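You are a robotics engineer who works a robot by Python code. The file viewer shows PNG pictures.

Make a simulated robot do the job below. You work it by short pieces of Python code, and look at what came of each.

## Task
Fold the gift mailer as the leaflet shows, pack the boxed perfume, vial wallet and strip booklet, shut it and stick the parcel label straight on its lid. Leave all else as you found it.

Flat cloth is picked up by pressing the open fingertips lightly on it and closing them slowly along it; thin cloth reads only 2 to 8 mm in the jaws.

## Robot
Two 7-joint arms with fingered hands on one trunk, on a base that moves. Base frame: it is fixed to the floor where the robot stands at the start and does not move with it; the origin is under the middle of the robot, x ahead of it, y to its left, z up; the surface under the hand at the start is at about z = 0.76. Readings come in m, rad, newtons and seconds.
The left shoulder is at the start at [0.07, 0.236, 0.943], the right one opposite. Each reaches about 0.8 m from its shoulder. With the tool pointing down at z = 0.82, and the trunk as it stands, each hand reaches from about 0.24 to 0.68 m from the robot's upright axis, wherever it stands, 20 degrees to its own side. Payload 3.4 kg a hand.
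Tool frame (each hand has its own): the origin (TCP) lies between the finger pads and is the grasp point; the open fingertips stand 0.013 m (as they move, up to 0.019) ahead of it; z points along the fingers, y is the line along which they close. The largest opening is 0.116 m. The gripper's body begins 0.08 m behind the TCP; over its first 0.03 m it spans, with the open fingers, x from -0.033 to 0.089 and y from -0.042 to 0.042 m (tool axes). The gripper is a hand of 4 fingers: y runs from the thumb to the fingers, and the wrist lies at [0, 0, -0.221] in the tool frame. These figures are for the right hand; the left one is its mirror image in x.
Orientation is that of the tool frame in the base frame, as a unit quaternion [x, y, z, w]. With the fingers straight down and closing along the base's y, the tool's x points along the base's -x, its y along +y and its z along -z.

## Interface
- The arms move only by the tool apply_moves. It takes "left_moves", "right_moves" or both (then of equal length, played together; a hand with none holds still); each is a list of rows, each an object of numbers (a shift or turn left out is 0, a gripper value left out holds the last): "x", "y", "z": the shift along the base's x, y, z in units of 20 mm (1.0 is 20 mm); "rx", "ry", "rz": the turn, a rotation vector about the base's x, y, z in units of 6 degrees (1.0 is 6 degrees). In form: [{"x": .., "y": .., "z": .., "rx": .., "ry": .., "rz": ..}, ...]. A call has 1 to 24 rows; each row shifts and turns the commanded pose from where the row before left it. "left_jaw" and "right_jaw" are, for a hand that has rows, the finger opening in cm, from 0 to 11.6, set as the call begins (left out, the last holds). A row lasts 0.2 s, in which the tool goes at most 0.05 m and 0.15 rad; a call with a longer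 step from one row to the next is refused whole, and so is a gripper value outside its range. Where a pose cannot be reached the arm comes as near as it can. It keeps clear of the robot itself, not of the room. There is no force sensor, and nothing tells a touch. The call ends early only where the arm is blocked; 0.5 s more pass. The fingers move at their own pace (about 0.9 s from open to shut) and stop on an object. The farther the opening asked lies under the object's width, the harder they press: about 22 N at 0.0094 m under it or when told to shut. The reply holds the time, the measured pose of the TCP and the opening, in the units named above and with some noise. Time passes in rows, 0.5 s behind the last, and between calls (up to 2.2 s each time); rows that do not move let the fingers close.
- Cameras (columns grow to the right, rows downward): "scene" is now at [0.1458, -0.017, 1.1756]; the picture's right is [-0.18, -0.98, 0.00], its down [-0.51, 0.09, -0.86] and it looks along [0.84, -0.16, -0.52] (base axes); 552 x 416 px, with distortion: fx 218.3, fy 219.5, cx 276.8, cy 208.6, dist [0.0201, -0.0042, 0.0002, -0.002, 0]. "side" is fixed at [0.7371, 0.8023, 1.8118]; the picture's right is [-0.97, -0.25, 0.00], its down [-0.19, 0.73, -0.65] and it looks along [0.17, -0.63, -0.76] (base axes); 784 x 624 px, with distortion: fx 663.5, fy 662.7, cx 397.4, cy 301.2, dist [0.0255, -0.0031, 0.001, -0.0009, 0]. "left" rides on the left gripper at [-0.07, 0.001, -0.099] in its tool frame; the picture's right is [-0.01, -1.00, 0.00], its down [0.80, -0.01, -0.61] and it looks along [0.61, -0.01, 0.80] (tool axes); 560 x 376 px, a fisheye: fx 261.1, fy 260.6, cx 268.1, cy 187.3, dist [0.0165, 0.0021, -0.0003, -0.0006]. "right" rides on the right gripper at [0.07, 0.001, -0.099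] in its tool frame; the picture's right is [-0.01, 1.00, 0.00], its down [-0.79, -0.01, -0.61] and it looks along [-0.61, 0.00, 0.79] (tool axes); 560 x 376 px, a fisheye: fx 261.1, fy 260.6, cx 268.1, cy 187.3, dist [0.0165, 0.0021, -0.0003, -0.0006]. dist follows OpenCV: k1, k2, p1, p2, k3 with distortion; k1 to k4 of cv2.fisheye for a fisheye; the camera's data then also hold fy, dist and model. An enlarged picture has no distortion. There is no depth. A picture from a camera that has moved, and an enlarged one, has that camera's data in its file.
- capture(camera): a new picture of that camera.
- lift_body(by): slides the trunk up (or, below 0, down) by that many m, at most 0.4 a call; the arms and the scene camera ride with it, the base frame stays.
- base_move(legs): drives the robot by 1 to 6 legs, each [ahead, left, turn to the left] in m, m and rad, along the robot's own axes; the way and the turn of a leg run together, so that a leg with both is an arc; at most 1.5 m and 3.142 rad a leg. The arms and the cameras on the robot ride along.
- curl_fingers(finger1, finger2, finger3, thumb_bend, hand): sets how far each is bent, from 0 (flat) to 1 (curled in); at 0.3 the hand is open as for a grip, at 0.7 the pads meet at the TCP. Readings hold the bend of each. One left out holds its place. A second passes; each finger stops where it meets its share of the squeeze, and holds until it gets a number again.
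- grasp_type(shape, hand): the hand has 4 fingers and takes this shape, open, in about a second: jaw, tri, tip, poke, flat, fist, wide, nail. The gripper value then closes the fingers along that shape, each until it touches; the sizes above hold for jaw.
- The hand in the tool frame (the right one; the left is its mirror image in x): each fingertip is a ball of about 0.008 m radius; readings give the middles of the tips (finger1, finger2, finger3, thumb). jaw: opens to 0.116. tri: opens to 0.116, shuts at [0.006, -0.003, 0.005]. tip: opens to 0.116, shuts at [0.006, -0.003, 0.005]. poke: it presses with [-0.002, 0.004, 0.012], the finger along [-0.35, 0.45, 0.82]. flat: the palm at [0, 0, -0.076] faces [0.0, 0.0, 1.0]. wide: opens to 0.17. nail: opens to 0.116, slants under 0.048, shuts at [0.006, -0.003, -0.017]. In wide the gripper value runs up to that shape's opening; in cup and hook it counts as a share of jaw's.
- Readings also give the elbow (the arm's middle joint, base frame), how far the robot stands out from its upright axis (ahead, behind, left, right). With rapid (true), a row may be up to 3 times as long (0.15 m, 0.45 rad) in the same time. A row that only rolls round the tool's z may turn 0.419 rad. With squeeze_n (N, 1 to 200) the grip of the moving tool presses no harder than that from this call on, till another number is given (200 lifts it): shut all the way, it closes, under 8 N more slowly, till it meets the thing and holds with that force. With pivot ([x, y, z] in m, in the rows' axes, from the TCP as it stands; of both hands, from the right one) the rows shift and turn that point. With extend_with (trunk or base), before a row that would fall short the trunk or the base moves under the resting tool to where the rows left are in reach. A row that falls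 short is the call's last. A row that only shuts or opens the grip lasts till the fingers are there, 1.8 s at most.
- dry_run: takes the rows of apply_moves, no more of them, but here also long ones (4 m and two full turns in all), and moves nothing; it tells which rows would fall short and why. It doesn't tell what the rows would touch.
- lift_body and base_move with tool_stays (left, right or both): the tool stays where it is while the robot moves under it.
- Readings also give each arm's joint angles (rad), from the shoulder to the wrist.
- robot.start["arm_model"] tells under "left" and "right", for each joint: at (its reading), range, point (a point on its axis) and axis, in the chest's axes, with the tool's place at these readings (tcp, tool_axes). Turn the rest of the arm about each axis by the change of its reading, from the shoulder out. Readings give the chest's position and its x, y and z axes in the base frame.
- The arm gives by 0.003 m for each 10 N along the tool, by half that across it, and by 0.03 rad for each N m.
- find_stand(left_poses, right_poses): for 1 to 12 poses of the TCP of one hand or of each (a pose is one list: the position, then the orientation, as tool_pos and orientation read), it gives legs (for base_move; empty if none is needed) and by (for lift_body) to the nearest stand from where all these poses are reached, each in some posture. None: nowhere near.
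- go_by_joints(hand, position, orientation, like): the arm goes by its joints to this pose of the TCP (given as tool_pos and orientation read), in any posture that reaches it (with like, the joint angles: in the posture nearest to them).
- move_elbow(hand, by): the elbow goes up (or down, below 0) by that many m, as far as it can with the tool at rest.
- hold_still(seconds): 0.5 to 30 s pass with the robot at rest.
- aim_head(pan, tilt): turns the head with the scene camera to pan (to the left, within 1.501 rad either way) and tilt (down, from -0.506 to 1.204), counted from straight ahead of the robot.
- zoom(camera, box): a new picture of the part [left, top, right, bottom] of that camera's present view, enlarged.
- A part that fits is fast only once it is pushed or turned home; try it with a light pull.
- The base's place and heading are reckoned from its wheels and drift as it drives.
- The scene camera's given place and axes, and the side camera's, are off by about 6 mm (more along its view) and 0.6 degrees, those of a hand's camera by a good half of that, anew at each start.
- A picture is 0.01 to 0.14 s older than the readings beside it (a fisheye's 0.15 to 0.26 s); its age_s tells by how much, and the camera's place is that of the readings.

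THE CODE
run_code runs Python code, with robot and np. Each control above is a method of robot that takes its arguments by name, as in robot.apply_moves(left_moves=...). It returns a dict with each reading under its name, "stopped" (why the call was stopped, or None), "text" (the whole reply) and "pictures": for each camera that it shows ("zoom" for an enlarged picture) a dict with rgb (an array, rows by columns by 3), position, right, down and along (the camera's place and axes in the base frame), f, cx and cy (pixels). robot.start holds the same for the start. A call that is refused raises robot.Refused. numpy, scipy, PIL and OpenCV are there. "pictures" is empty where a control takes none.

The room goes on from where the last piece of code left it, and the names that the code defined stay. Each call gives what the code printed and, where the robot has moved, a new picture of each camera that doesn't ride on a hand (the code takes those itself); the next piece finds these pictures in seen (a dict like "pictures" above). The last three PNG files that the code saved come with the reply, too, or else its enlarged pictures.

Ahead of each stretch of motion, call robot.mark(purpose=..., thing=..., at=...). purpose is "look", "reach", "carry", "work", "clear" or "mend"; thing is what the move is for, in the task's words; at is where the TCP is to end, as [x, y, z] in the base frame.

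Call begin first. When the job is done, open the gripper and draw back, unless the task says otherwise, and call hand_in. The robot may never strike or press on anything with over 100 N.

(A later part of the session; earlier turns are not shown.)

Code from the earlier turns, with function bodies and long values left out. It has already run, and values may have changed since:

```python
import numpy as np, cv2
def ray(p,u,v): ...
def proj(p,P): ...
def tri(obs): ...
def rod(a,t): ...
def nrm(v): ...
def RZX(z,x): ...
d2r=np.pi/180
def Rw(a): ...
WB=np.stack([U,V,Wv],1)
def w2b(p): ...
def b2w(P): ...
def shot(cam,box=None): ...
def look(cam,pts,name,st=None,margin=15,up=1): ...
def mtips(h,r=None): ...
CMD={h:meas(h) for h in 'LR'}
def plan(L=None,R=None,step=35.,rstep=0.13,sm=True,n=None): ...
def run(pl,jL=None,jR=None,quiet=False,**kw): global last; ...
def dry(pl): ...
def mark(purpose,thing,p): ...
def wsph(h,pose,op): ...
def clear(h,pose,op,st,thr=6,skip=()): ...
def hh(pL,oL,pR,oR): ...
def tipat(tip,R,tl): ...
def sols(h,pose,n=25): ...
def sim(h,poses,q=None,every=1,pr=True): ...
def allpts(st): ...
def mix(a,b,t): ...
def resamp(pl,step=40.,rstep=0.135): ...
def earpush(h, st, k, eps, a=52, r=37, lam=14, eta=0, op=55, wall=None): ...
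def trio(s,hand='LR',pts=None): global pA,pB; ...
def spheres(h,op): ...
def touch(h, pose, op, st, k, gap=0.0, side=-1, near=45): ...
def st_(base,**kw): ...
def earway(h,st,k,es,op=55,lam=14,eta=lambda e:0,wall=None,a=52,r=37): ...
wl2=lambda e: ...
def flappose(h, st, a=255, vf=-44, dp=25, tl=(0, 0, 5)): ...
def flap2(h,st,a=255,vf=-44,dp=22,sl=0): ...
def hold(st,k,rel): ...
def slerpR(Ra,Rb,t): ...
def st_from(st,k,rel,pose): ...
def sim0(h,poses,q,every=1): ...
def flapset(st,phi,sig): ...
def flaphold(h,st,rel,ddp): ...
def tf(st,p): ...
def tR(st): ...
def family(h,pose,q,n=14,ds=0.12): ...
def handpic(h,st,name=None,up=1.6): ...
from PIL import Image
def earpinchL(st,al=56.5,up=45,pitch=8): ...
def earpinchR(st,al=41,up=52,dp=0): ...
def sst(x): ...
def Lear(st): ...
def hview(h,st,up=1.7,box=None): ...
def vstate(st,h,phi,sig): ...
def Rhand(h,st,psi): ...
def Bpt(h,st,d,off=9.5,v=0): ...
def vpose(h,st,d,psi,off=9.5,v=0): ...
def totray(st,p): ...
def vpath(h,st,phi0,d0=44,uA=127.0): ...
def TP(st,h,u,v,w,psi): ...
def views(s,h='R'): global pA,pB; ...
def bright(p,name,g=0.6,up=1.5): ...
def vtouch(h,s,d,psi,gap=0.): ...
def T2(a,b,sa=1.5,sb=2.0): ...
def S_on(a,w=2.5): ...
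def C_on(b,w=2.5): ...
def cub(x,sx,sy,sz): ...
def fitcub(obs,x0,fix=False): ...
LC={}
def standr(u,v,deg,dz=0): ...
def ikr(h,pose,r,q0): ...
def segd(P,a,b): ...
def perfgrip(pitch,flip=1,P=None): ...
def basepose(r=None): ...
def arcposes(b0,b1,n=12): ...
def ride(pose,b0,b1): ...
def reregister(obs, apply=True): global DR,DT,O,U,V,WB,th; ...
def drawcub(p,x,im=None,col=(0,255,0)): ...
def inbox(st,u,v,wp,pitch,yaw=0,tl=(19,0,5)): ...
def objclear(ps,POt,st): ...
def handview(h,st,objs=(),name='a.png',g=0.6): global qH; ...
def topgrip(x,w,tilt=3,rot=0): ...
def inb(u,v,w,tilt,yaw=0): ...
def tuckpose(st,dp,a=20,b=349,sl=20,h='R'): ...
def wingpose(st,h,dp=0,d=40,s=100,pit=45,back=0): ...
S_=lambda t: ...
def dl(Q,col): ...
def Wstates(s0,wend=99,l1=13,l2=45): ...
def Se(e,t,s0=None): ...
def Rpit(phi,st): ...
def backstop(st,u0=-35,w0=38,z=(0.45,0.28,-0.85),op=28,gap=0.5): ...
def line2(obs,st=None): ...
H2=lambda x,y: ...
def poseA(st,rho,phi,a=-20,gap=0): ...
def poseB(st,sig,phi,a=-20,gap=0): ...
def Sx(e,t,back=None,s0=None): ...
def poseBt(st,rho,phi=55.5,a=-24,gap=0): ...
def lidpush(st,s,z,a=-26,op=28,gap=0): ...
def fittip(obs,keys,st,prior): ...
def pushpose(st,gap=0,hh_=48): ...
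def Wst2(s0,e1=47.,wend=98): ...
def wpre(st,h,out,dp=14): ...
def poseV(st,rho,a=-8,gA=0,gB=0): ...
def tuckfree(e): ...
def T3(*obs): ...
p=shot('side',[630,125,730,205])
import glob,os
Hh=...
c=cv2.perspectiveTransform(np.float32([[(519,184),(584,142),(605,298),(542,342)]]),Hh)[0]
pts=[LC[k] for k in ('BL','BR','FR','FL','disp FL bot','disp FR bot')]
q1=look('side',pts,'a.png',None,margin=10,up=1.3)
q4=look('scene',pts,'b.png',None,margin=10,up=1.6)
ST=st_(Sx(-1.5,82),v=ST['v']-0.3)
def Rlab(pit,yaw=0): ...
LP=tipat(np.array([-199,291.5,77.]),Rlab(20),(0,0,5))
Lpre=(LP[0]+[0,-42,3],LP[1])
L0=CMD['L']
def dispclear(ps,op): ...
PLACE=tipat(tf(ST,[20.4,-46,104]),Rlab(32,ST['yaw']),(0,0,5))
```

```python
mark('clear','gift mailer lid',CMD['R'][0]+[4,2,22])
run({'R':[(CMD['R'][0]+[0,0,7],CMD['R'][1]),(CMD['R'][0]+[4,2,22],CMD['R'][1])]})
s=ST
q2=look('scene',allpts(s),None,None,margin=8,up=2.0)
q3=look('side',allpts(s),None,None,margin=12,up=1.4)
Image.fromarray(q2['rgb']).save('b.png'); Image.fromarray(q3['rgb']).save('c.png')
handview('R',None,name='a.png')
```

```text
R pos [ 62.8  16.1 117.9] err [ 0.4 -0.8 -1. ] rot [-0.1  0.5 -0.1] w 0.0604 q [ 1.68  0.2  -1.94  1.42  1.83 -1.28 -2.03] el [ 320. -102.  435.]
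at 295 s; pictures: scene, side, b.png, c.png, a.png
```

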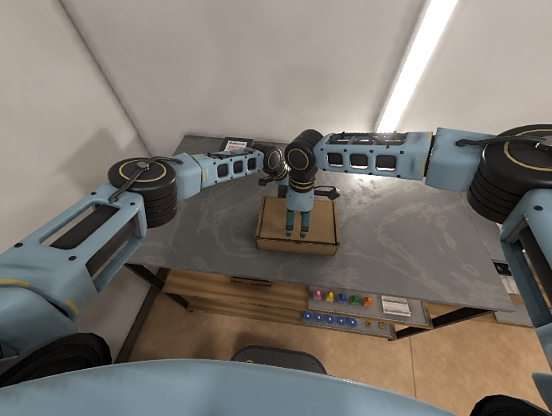

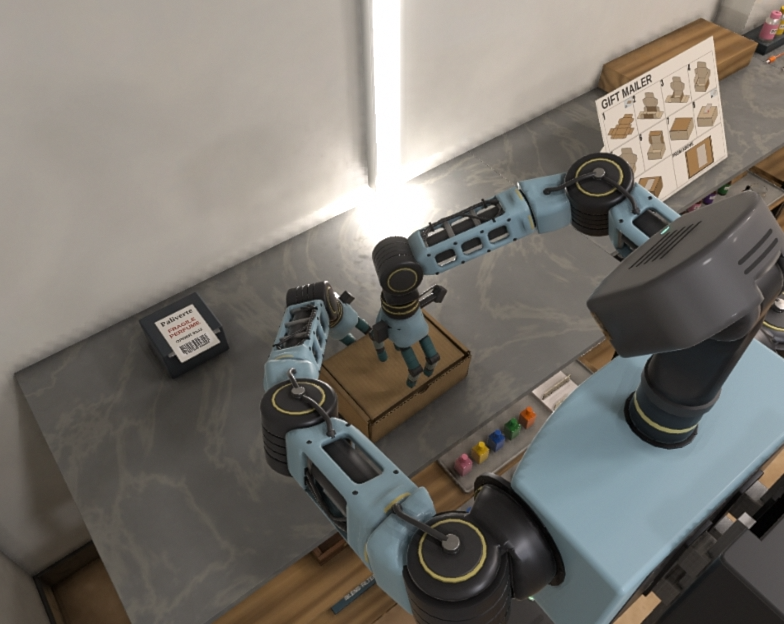

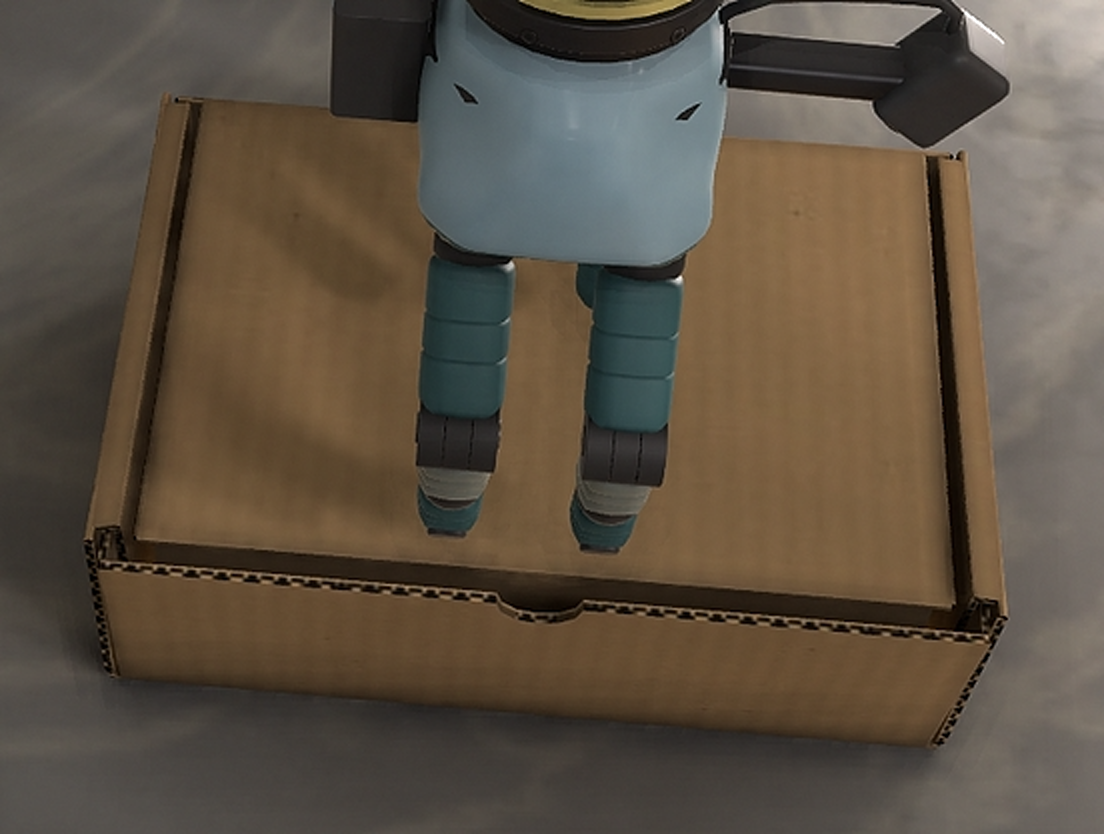

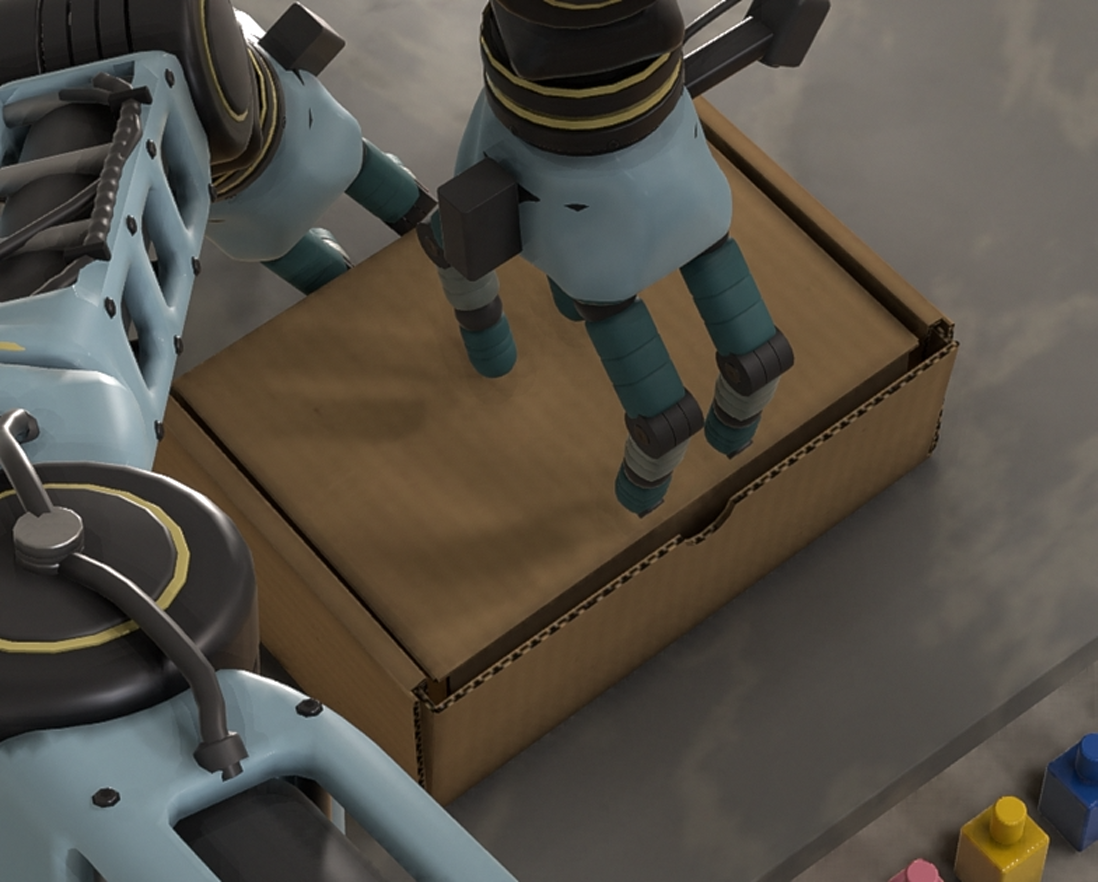

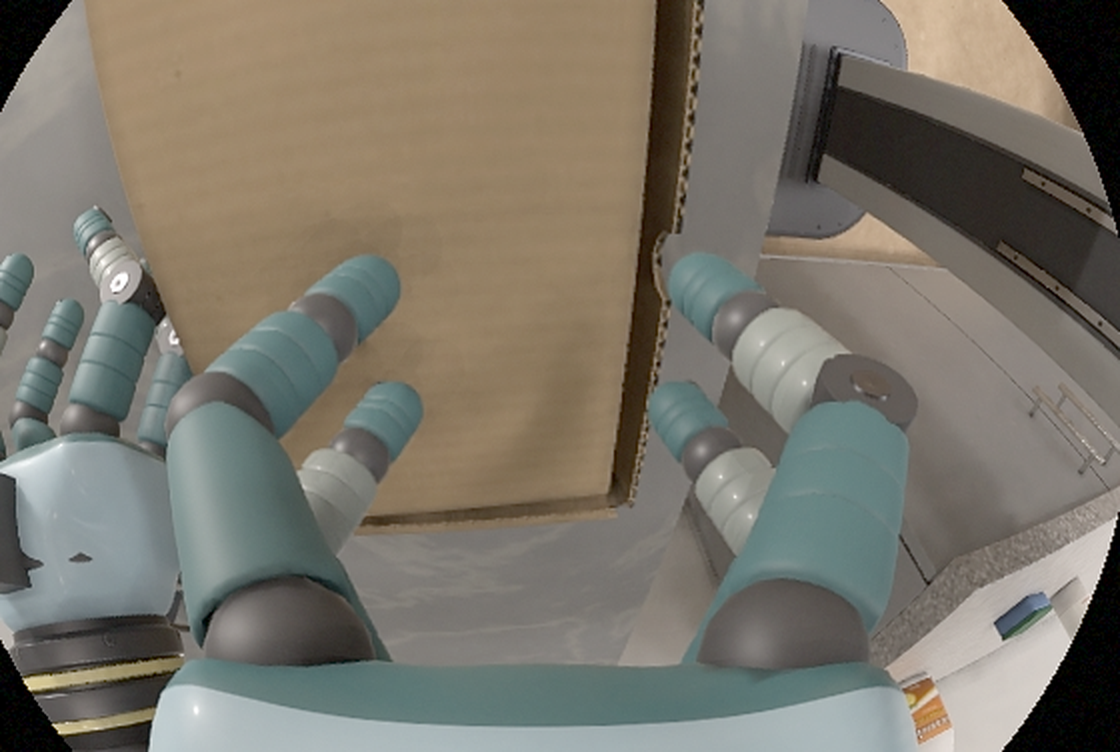

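```python
L0=CMD['L']; Rm=slerpR(L0[1],LP[1],0.5)
wl=[(L0[0]+[-25,17,25],L0[1]),(np.array([-110,215,115.]),Rm),(np.array([-195,218,92.]),slerpR(Rm,LP[1],0.9)),Lpre]
RW=(np.array([192,85,150.]),Rpit(97,ST))
pl=plan(L=wl,R=[(CMD['R'][0]+[45,15,28],CMD['R'][1]),RW],step=32,rstep=0.125)
print([c for c in [clear('L',ps,28,ST,10) for ps in pl['L']] if c],min(hh(a,28,b,60)[0] for a,b in zip(pl['L'],pl['R'])),dispclear(Lpre,28))
d=dry(pl); assert 'every row' in d['text']
mark('reach','parcel label',LP[0])
run(pl,jR=1.4)
qL=shot('left'); im=(255*(qL['rgb']/255.)**0.6).astype(np.uint8)
Image.fromarray(im).resize((1120,752),Image.LANCZOS).save('a.png')
for k in ('BL','BR','FR','FL'): print(k,((proj(qL,w2b(LC[k]))+.5)*2-.5).round(1))
q2=look('scene',allpts(ST),'b.png',None,margin=8,up=2.0)
q3=look('side',allpts(ST),'c.png',None,margin=12,up=1.4)
```

```text
[] 60.4 [(50.7, 'nail'), (42.0, 'nail')]
dry 11 every row is in reach
left fingertips at the last pose, as now bent (base frame): [[1.249, 0.241, 0.815], [1.225, 0.212, 0.815], [1.238, 0.202, 0.856], [1.261, 0.232, 0.856]]
right fingertips at the last pose, as now bent (base frame): [[0.832, 0.019, 0.907], [0.854, 0.05, 0.908], [0.916, 0.006, 0.899], [0.894, -0.024, 0.897]]
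L pos [-198.2  243.7   81.1] err [ 0.8 -1.1 -0.6] rot [-0.1  0.2  0.3] w 0.0278 q [ 1.21  0.74 -1.86  1.38 -0.34 -0.7  -1.09] el [-347. -172.  326.]
R pos [192.8  83.6 151.1] err [ 0.8 -1.4  1.1] rot [-0.   0.1 -0.1] w 0.0132 q [ 1.74  0.46 -1.96  1.32  1.89 -1.39 -2.39] el [ 388. -120.  442.]
BL [[656.4  89.4]]
BR [[642.4 240. ]]
FR [[575.6 362.3]]
FL [[589.5 125.8]]
at 298 s; pictures: scene, side, a.png, b.png, c.png
```

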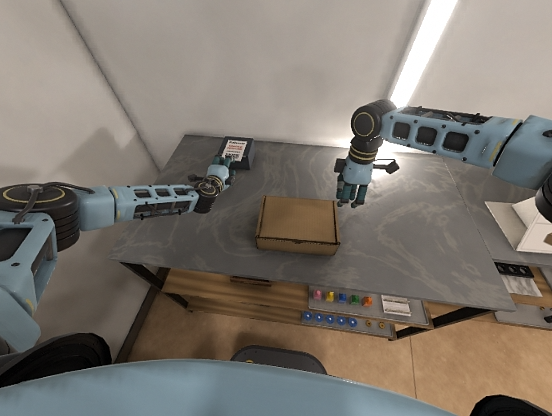

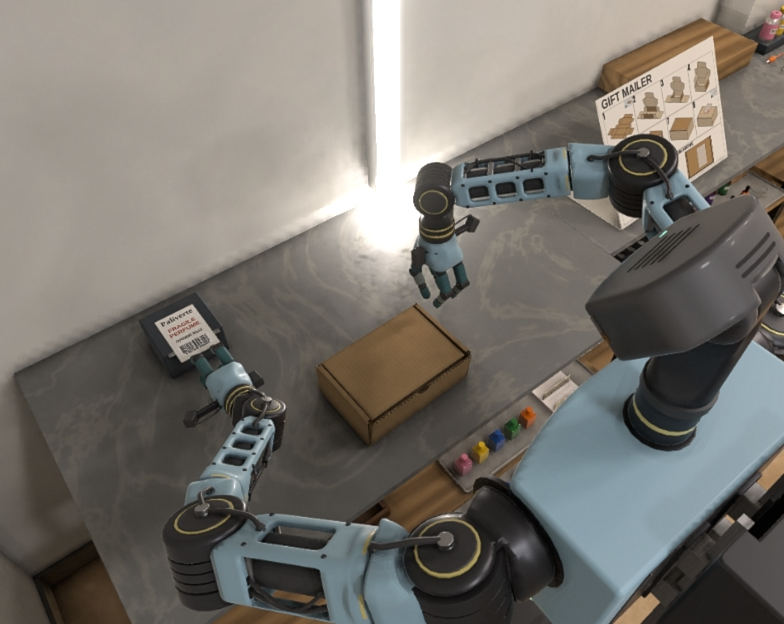

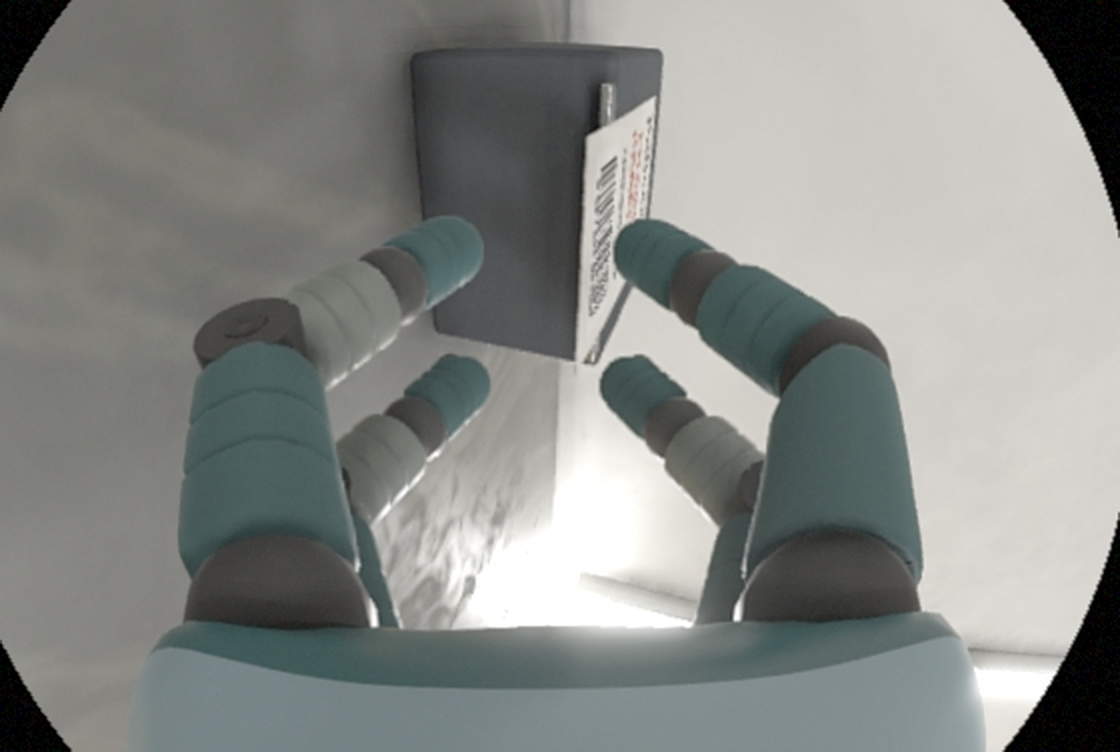

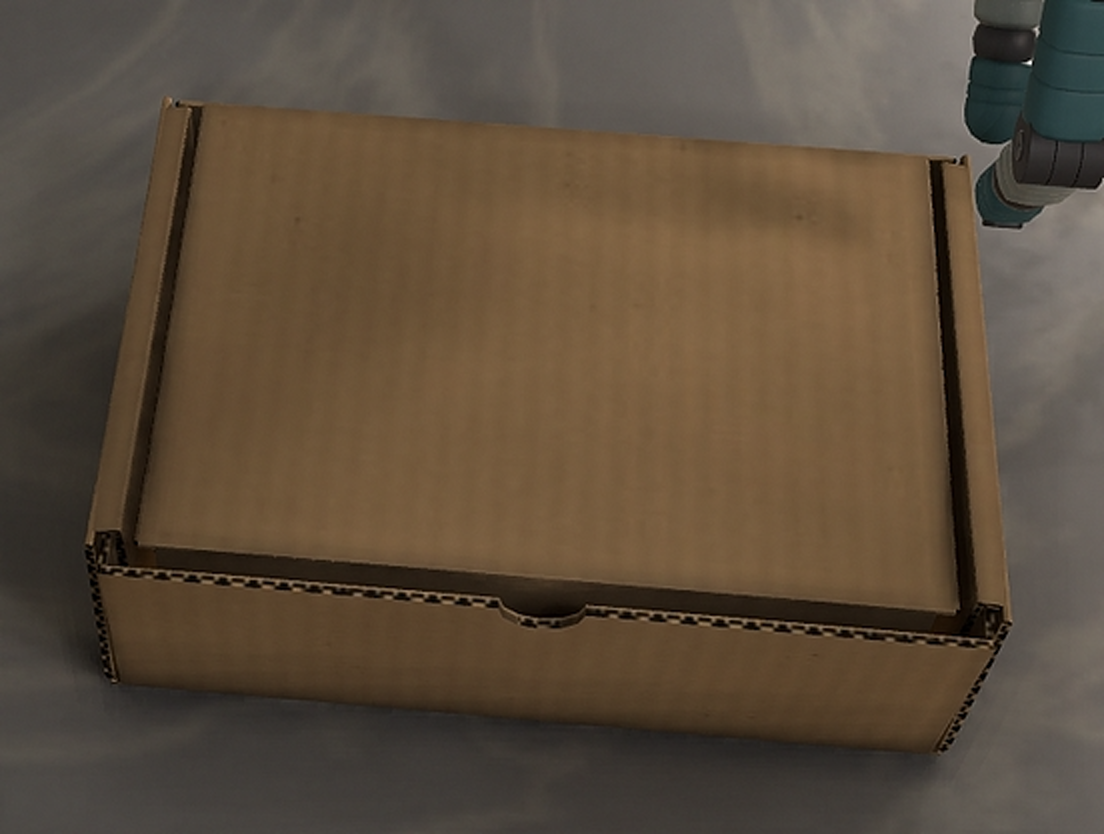

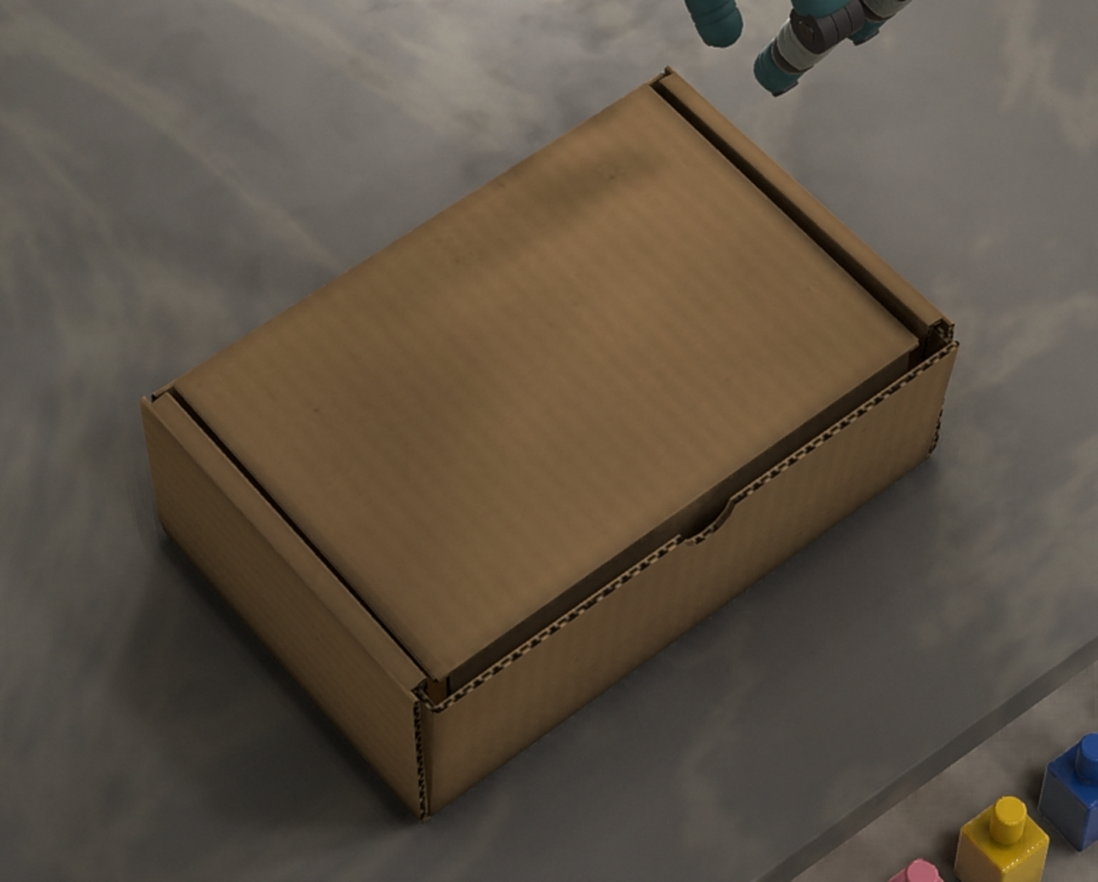

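```python
def T3w(*obs):
    x,r=tri(list(obs)); return b2w(x),r
LID={}
for k,a,b in (('BL',(203,105),(174,386)),('BR',(930,157),(650,83)),('FR',(957,613),(920,343)),('FL',(136,544),(437,681))):
    LID[k],r=T3w((q2,a),(q3,b)); print(k,LID[k].round(1),totray(ST,LID[k]).round(1),r)
ux=(LID['BR']-LID['BL'])+(LID['FR']-LID['FL']); vy=(LID['BR']-LID['FR'])+(LID['BL']-LID['FL'])
print('yaw',np.degrees(np.arctan2(ux[1],ux[0])),np.degrees(np.arctan2(-vy[0],vy[1])),'centre',np.mean(list(LID.values()),0).round(1))
pts=[LC[k] for k in ('BL','BR','FR','FL')]
q1=look('side',pts,'a.png',None,margin=10,up=1.3)
q4=look('scene',pts,'b.png',None,margin=10,up=1.6)
qz=shot('left',[225,25,385,195]); Image.fromarray((255*(qz['rgb']/255.)**0.7).astype(np.uint8)).resize((1120,1120),Image.LANCZOS).save('c.png'); print(qz['rgb'].shape)
```

```text
BL [-40.4 122.5  83.4] [-106.    71.8   83.4] [0.0001, 0.0001]
BR [171.1 130.3  84. ] [105.7  72.2  84. ] [0.0002, 0.0002]
FR [175.3 -15.4  79.2] [104.8 -73.5  79.2] [0.0002, 0.0002]
FL [-35.  -22.6  78.8] [-105.6  -73.3   78.8] [0.0001, 0.0001]
yaw 2.0259097025124126 1.897729529628641 centre [67.8 53.7 81.3]
(560, 560, 3)
at 298 s; pictures: a.png, b.png, c.png
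```

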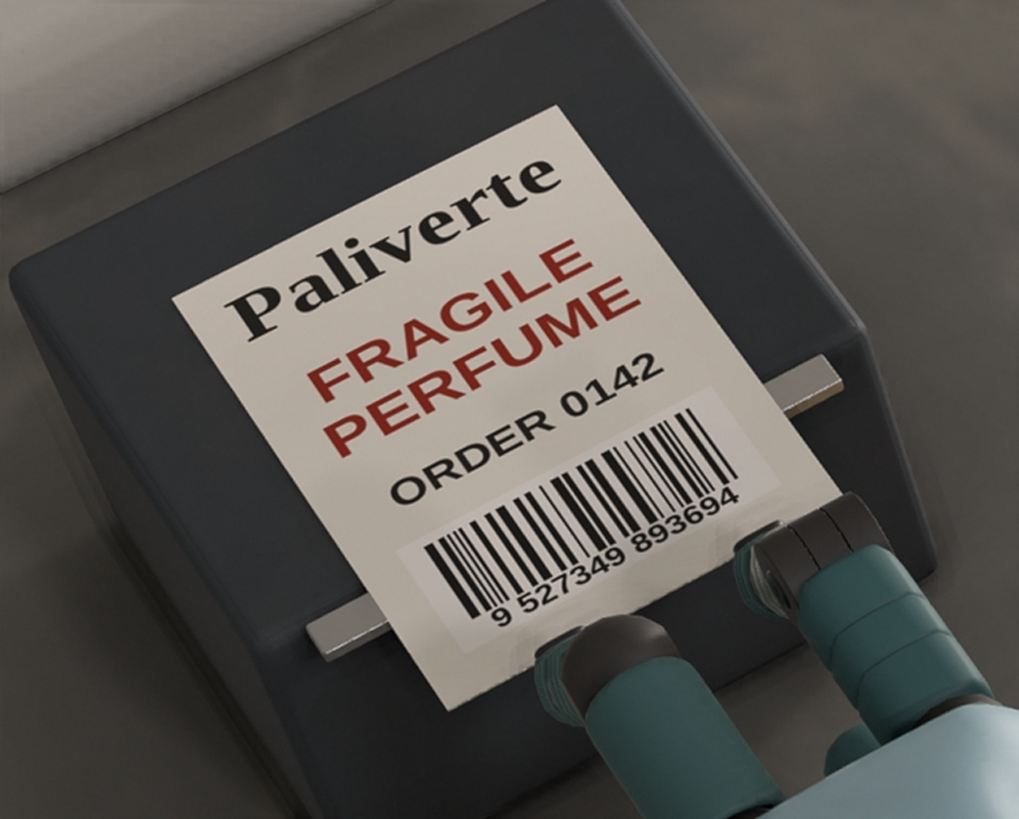

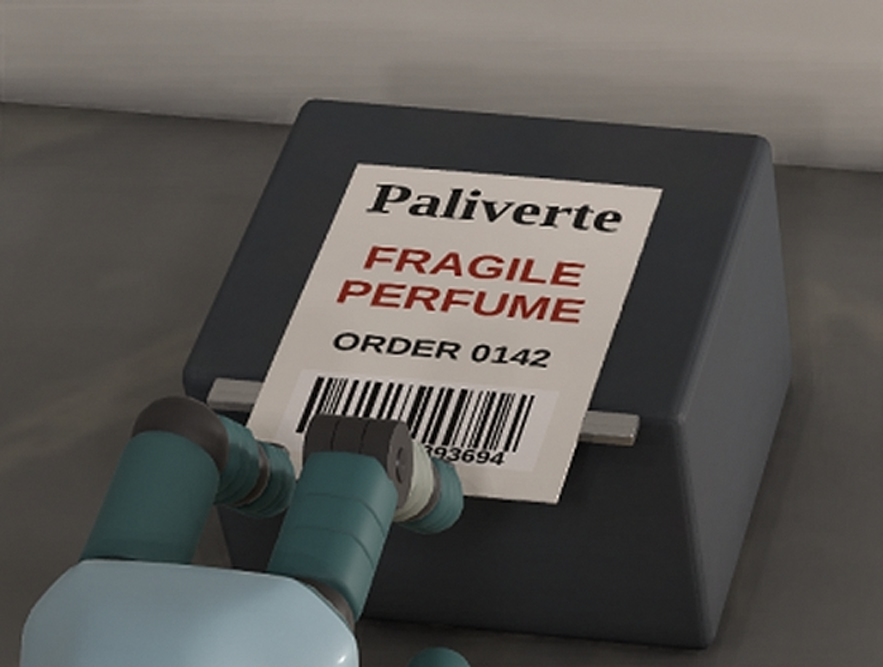

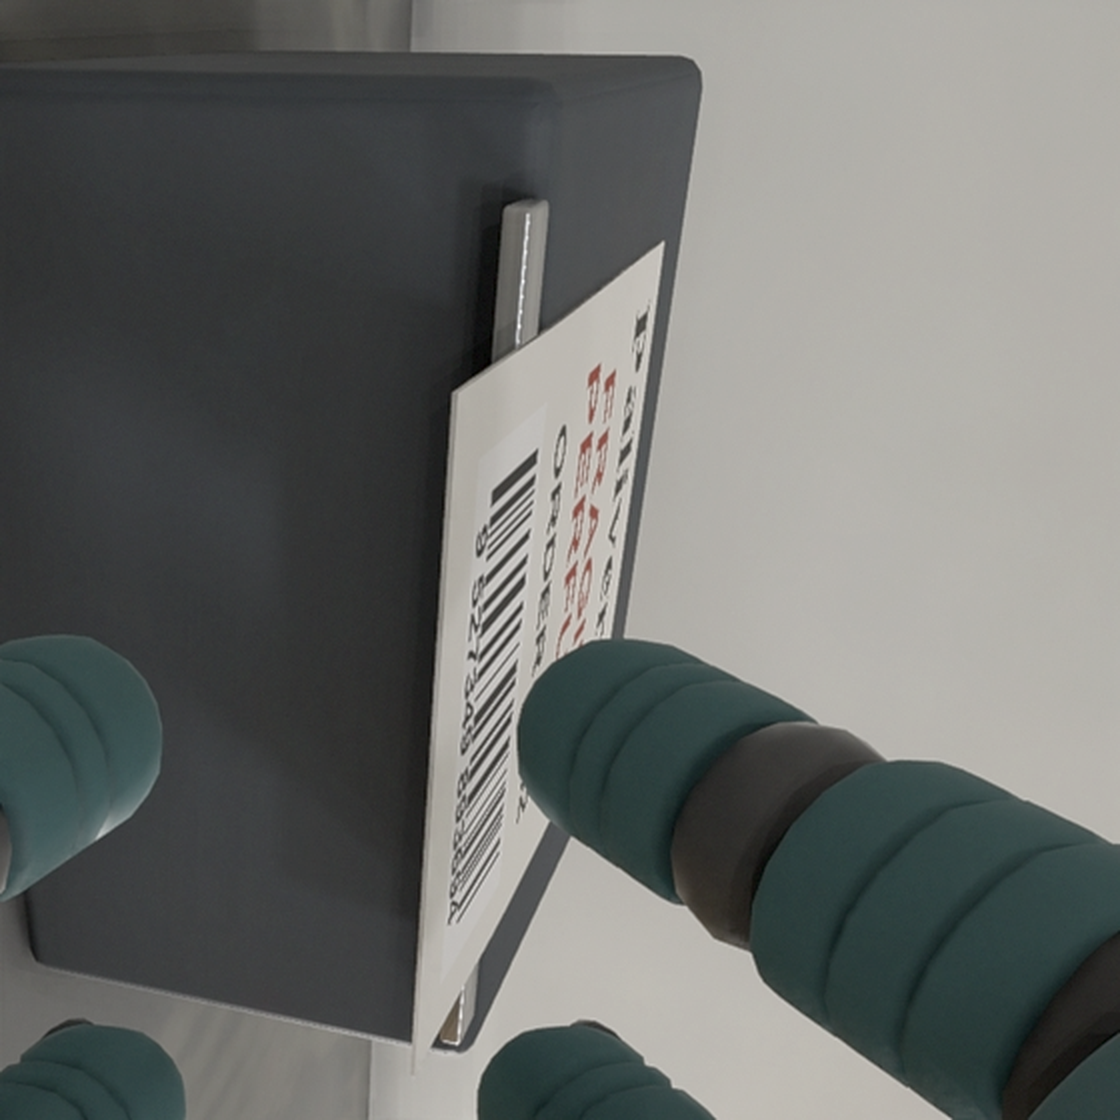

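```python
LC2={}
LC2['FL'],r1=T3w((q1,(447,711)),(qz,H2(455,392)))
LC2['FR'],r2=T3w((q4,(556,503)),(qz,H2(414,1073)))
LC2['BL'],r3=T3w((q1,(172,298)),(q4,(358,163)),(qz,H2(664,241)))
LC2['BR'],r4=T3w((q1,(558,105)),(q4,(662,187)))
for k in LC2: print(k,LC2[k].round(1),LC[k].round(1))
print(r1,r2,r3,r4)
print('bar L',T3w((q1,(322,655)),(qz,H2(527,207))),'bar R',T3w((q1,(842,381)),(q4,(633,434)),(qz,H2(447,1042))))
# the front edge from the hand camera alone, with the known width
dl_=ray(qz,*H2(455,392))[0]; dr_=ray(qz,*H2(414,1073))[0]; o=b2w(qz['position']); dl_=WB.T@dl_; dr_=WB.T@dr_
ex=Rw(0.6)@np.array([76.5,0,0]); t=np.linalg.lstsq(np.c_[-dl_,dr_],ex,rcond=None)[0]; print(o+dl_*t[0],o+dr_*t[1])
print(mtips('L').round(1))
```

```text
FL [-235.7  280.    77. ] [-237.1  279.8   77. ]
FR [-159.3  277.7   78.1] [-160.7  281.1   75.9]
BL [-235.8  394.3   78.2] [-237.4  394.8   77.8]
BR [-160.6  395.8   77.2] [-160.8  395.5   77.3]
[0.0018, 0.0018] [0.0007, 0.0007] [0.0016, 0.0004, 0.0019] [0.0002, 0.0002]
bar L (array([-247.7419,  305.1451,   76.2933]), [0.0018, 0.0018]) bar R (array([-147.6583,  303.8793,   76.7243]), [0.0016, 0.0012, 0.0024])
[-234.3022  278.0862   77.2492] [-157.8063  278.8691   77.1799]
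[[-217.1  240.6   58.4]
 [-180.2  239.9   58.9]
 [-179.2  255.6  100.3]
 [-217.   256.   100.4]]
at 298 s; pictures: none, as the robot has not moved
```

```python
LP=tipat(np.array([-197.6,291.8,77.4]),Rlab(20,0.5),(0,0,5))
print(dispclear(LP,28),dispclear(LP,0))
pl=plan(L=[LP],step=18)
d=dry(pl); assert 'every row' in d['text']
mark('reach','parcel label',LP[0])
run(pl)
print(mtips('L').round(1))
q0=shot('left')
run({'L':[CMD['L']]},jL=0)
print(mtips('L').round(1))
qL=shot('left')
Image.fromarray((255*(np.vstack([q0['rgb'],qL['rgb']])/255.)**0.7).astype(np.uint8)).resize((1120,1504),Image.LANCZOS).save('a.png')
q1=look('side',pts,'c.png',None,margin=18,up=1.3)
```

```text
[(17.6, 'tip'), (13.0, 'tip')] [(9.8, 'nail'), (2.2, 'nail')]
dry 3 every row is in reach
left fingertips at the last pose, as now bent (base frame): [[1.281, 0.214, 0.812], [1.258, 0.185, 0.813], [1.27, 0.175, 0.854], [1.293, 0.205, 0.854]]
L pos [-197.3  284.    78.5] err [ 0.3 -3.1 -0.6] rot [-0.2  0.   0.1] w 0.0278 q [ 1.21  0.6  -1.86  1.12 -0.32 -0.58 -1.06] el [-311. -155.  321.]
[[-216.   280.7   55.8]
 [-179.1  280.3   56.4]
 [-178.4  296.1   97.8]
 [-216.2  296.2   97.7]]
L pos [-197.2  285.5   79.7] err [ 0.4 -1.6  0.6] rot [0.  0.1 0.3] w 0.0001 q [ 1.21  0.59 -1.86  1.12 -0.32 -0.58 -1.06] el [-311. -155.  321.]
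[[-216.4  287.5   74. ]
 [-178.3  286.9   73.9]
 [-178.8  291.4   85.4]
 [-216.3  291.8   85.2]]
at 301 s; pictures: scene, side, a.png, c.png
```

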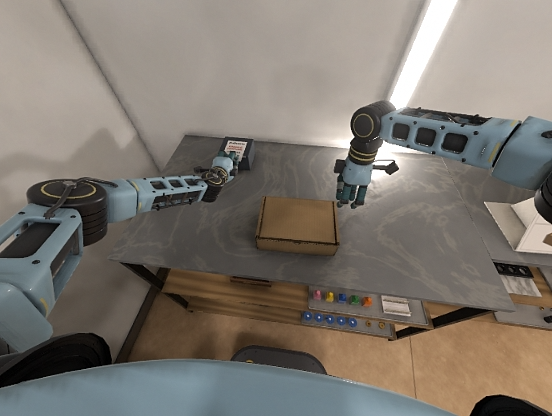

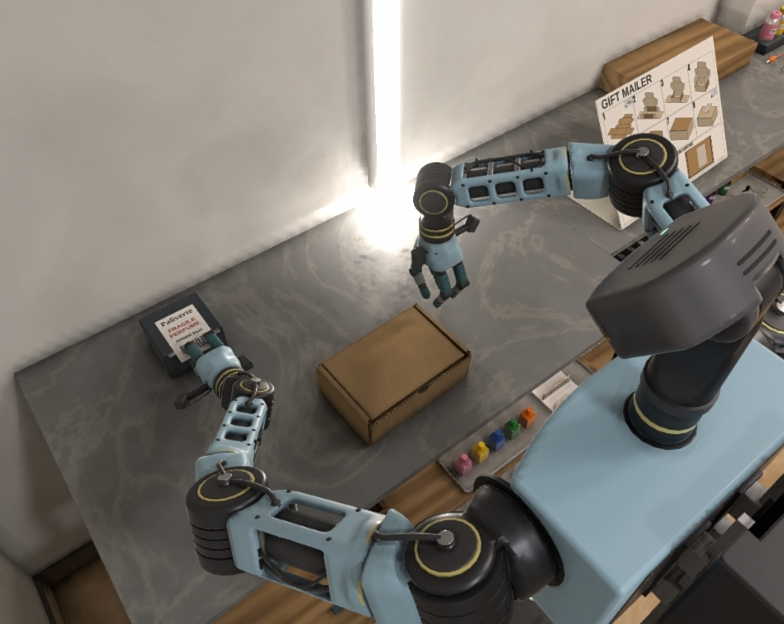

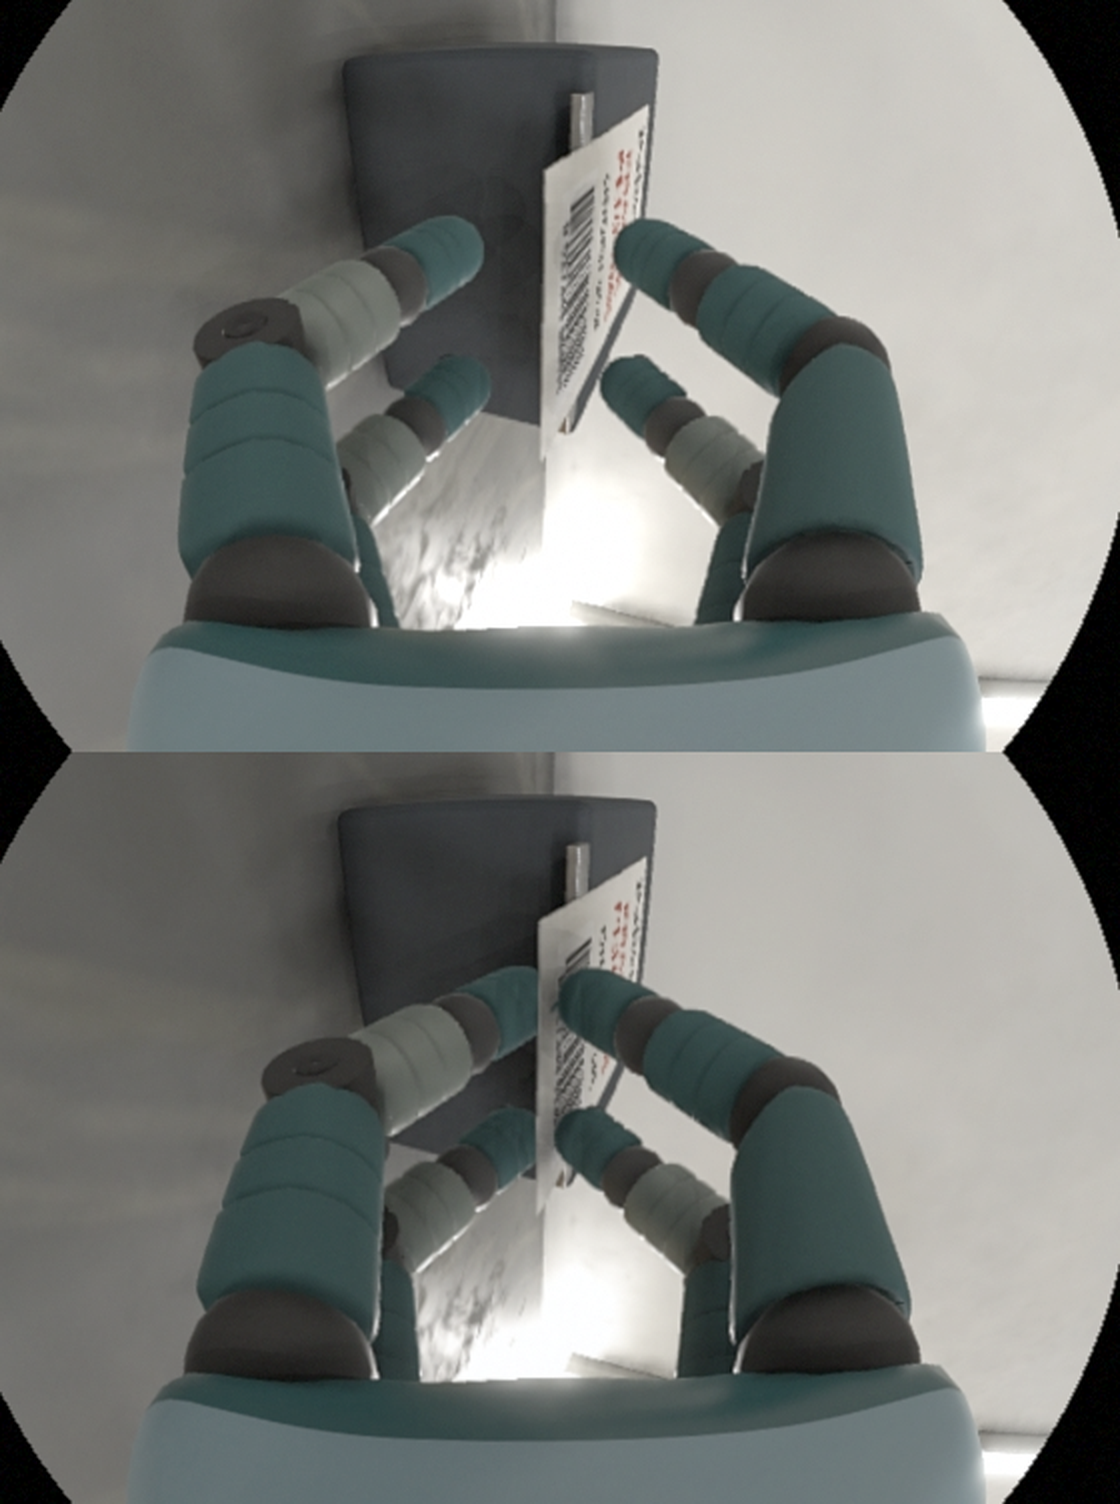

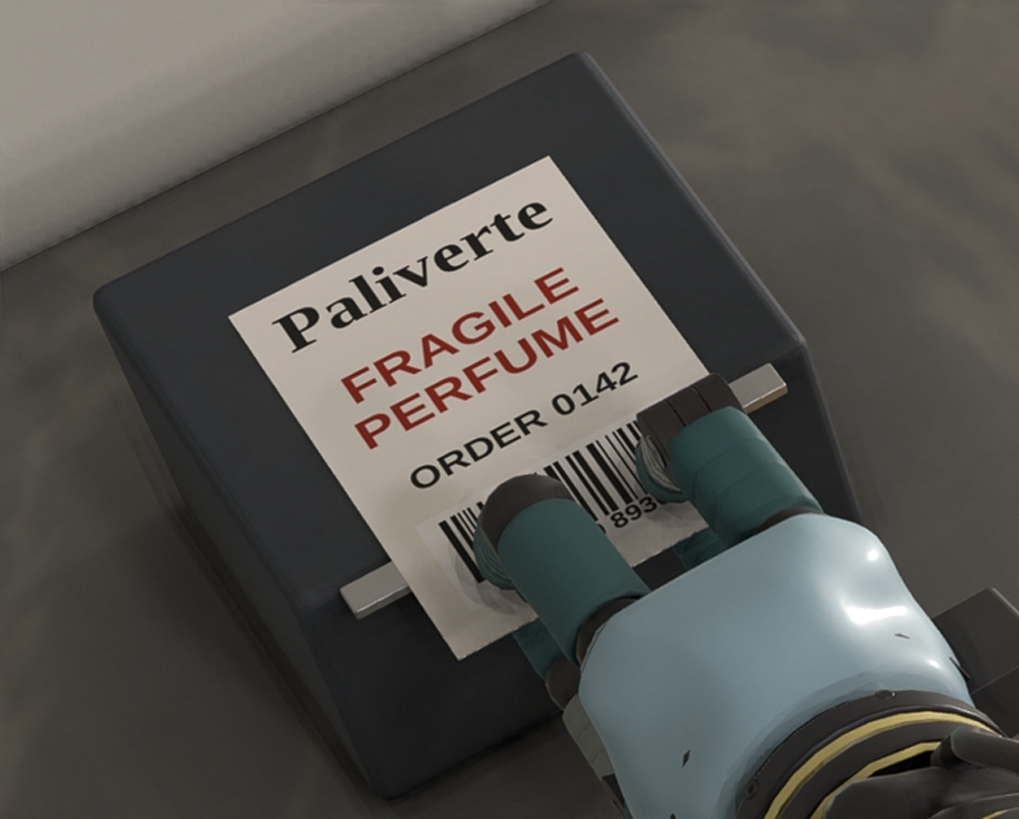

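```python
L0=CMD['L']
mark('carry','parcel label',PLACE[0])
run({'L':[(L0[0]+d_,L0[1]) for d_ in ([0,-2,4],[0,-6,10],[0,-12,19],[0,-20,30])]})
qL=shot('left')
Image.fromarray((255*(qL['rgb']/255.)**0.7).astype(np.uint8)).resize((1120,752),Image.LANCZOS).save('a.png')
q1=look('side',pts,'c.png',None,margin=18,up=1.3)
q4=look('scene',pts,'b.png',None,margin=14,up=1.6)
```

```text
L pos [-196.6  265.8  108.5] err [ 1.  -1.3 -0.6] rot [-0.1  0.1  0.1] w 0.0002 q [ 1.28  0.71 -1.88  1.34 -0.23 -0.66 -1.15] el [-337. -163.  338.]
at 303 s; pictures: scene, side, a.png, c.png, b.png
```

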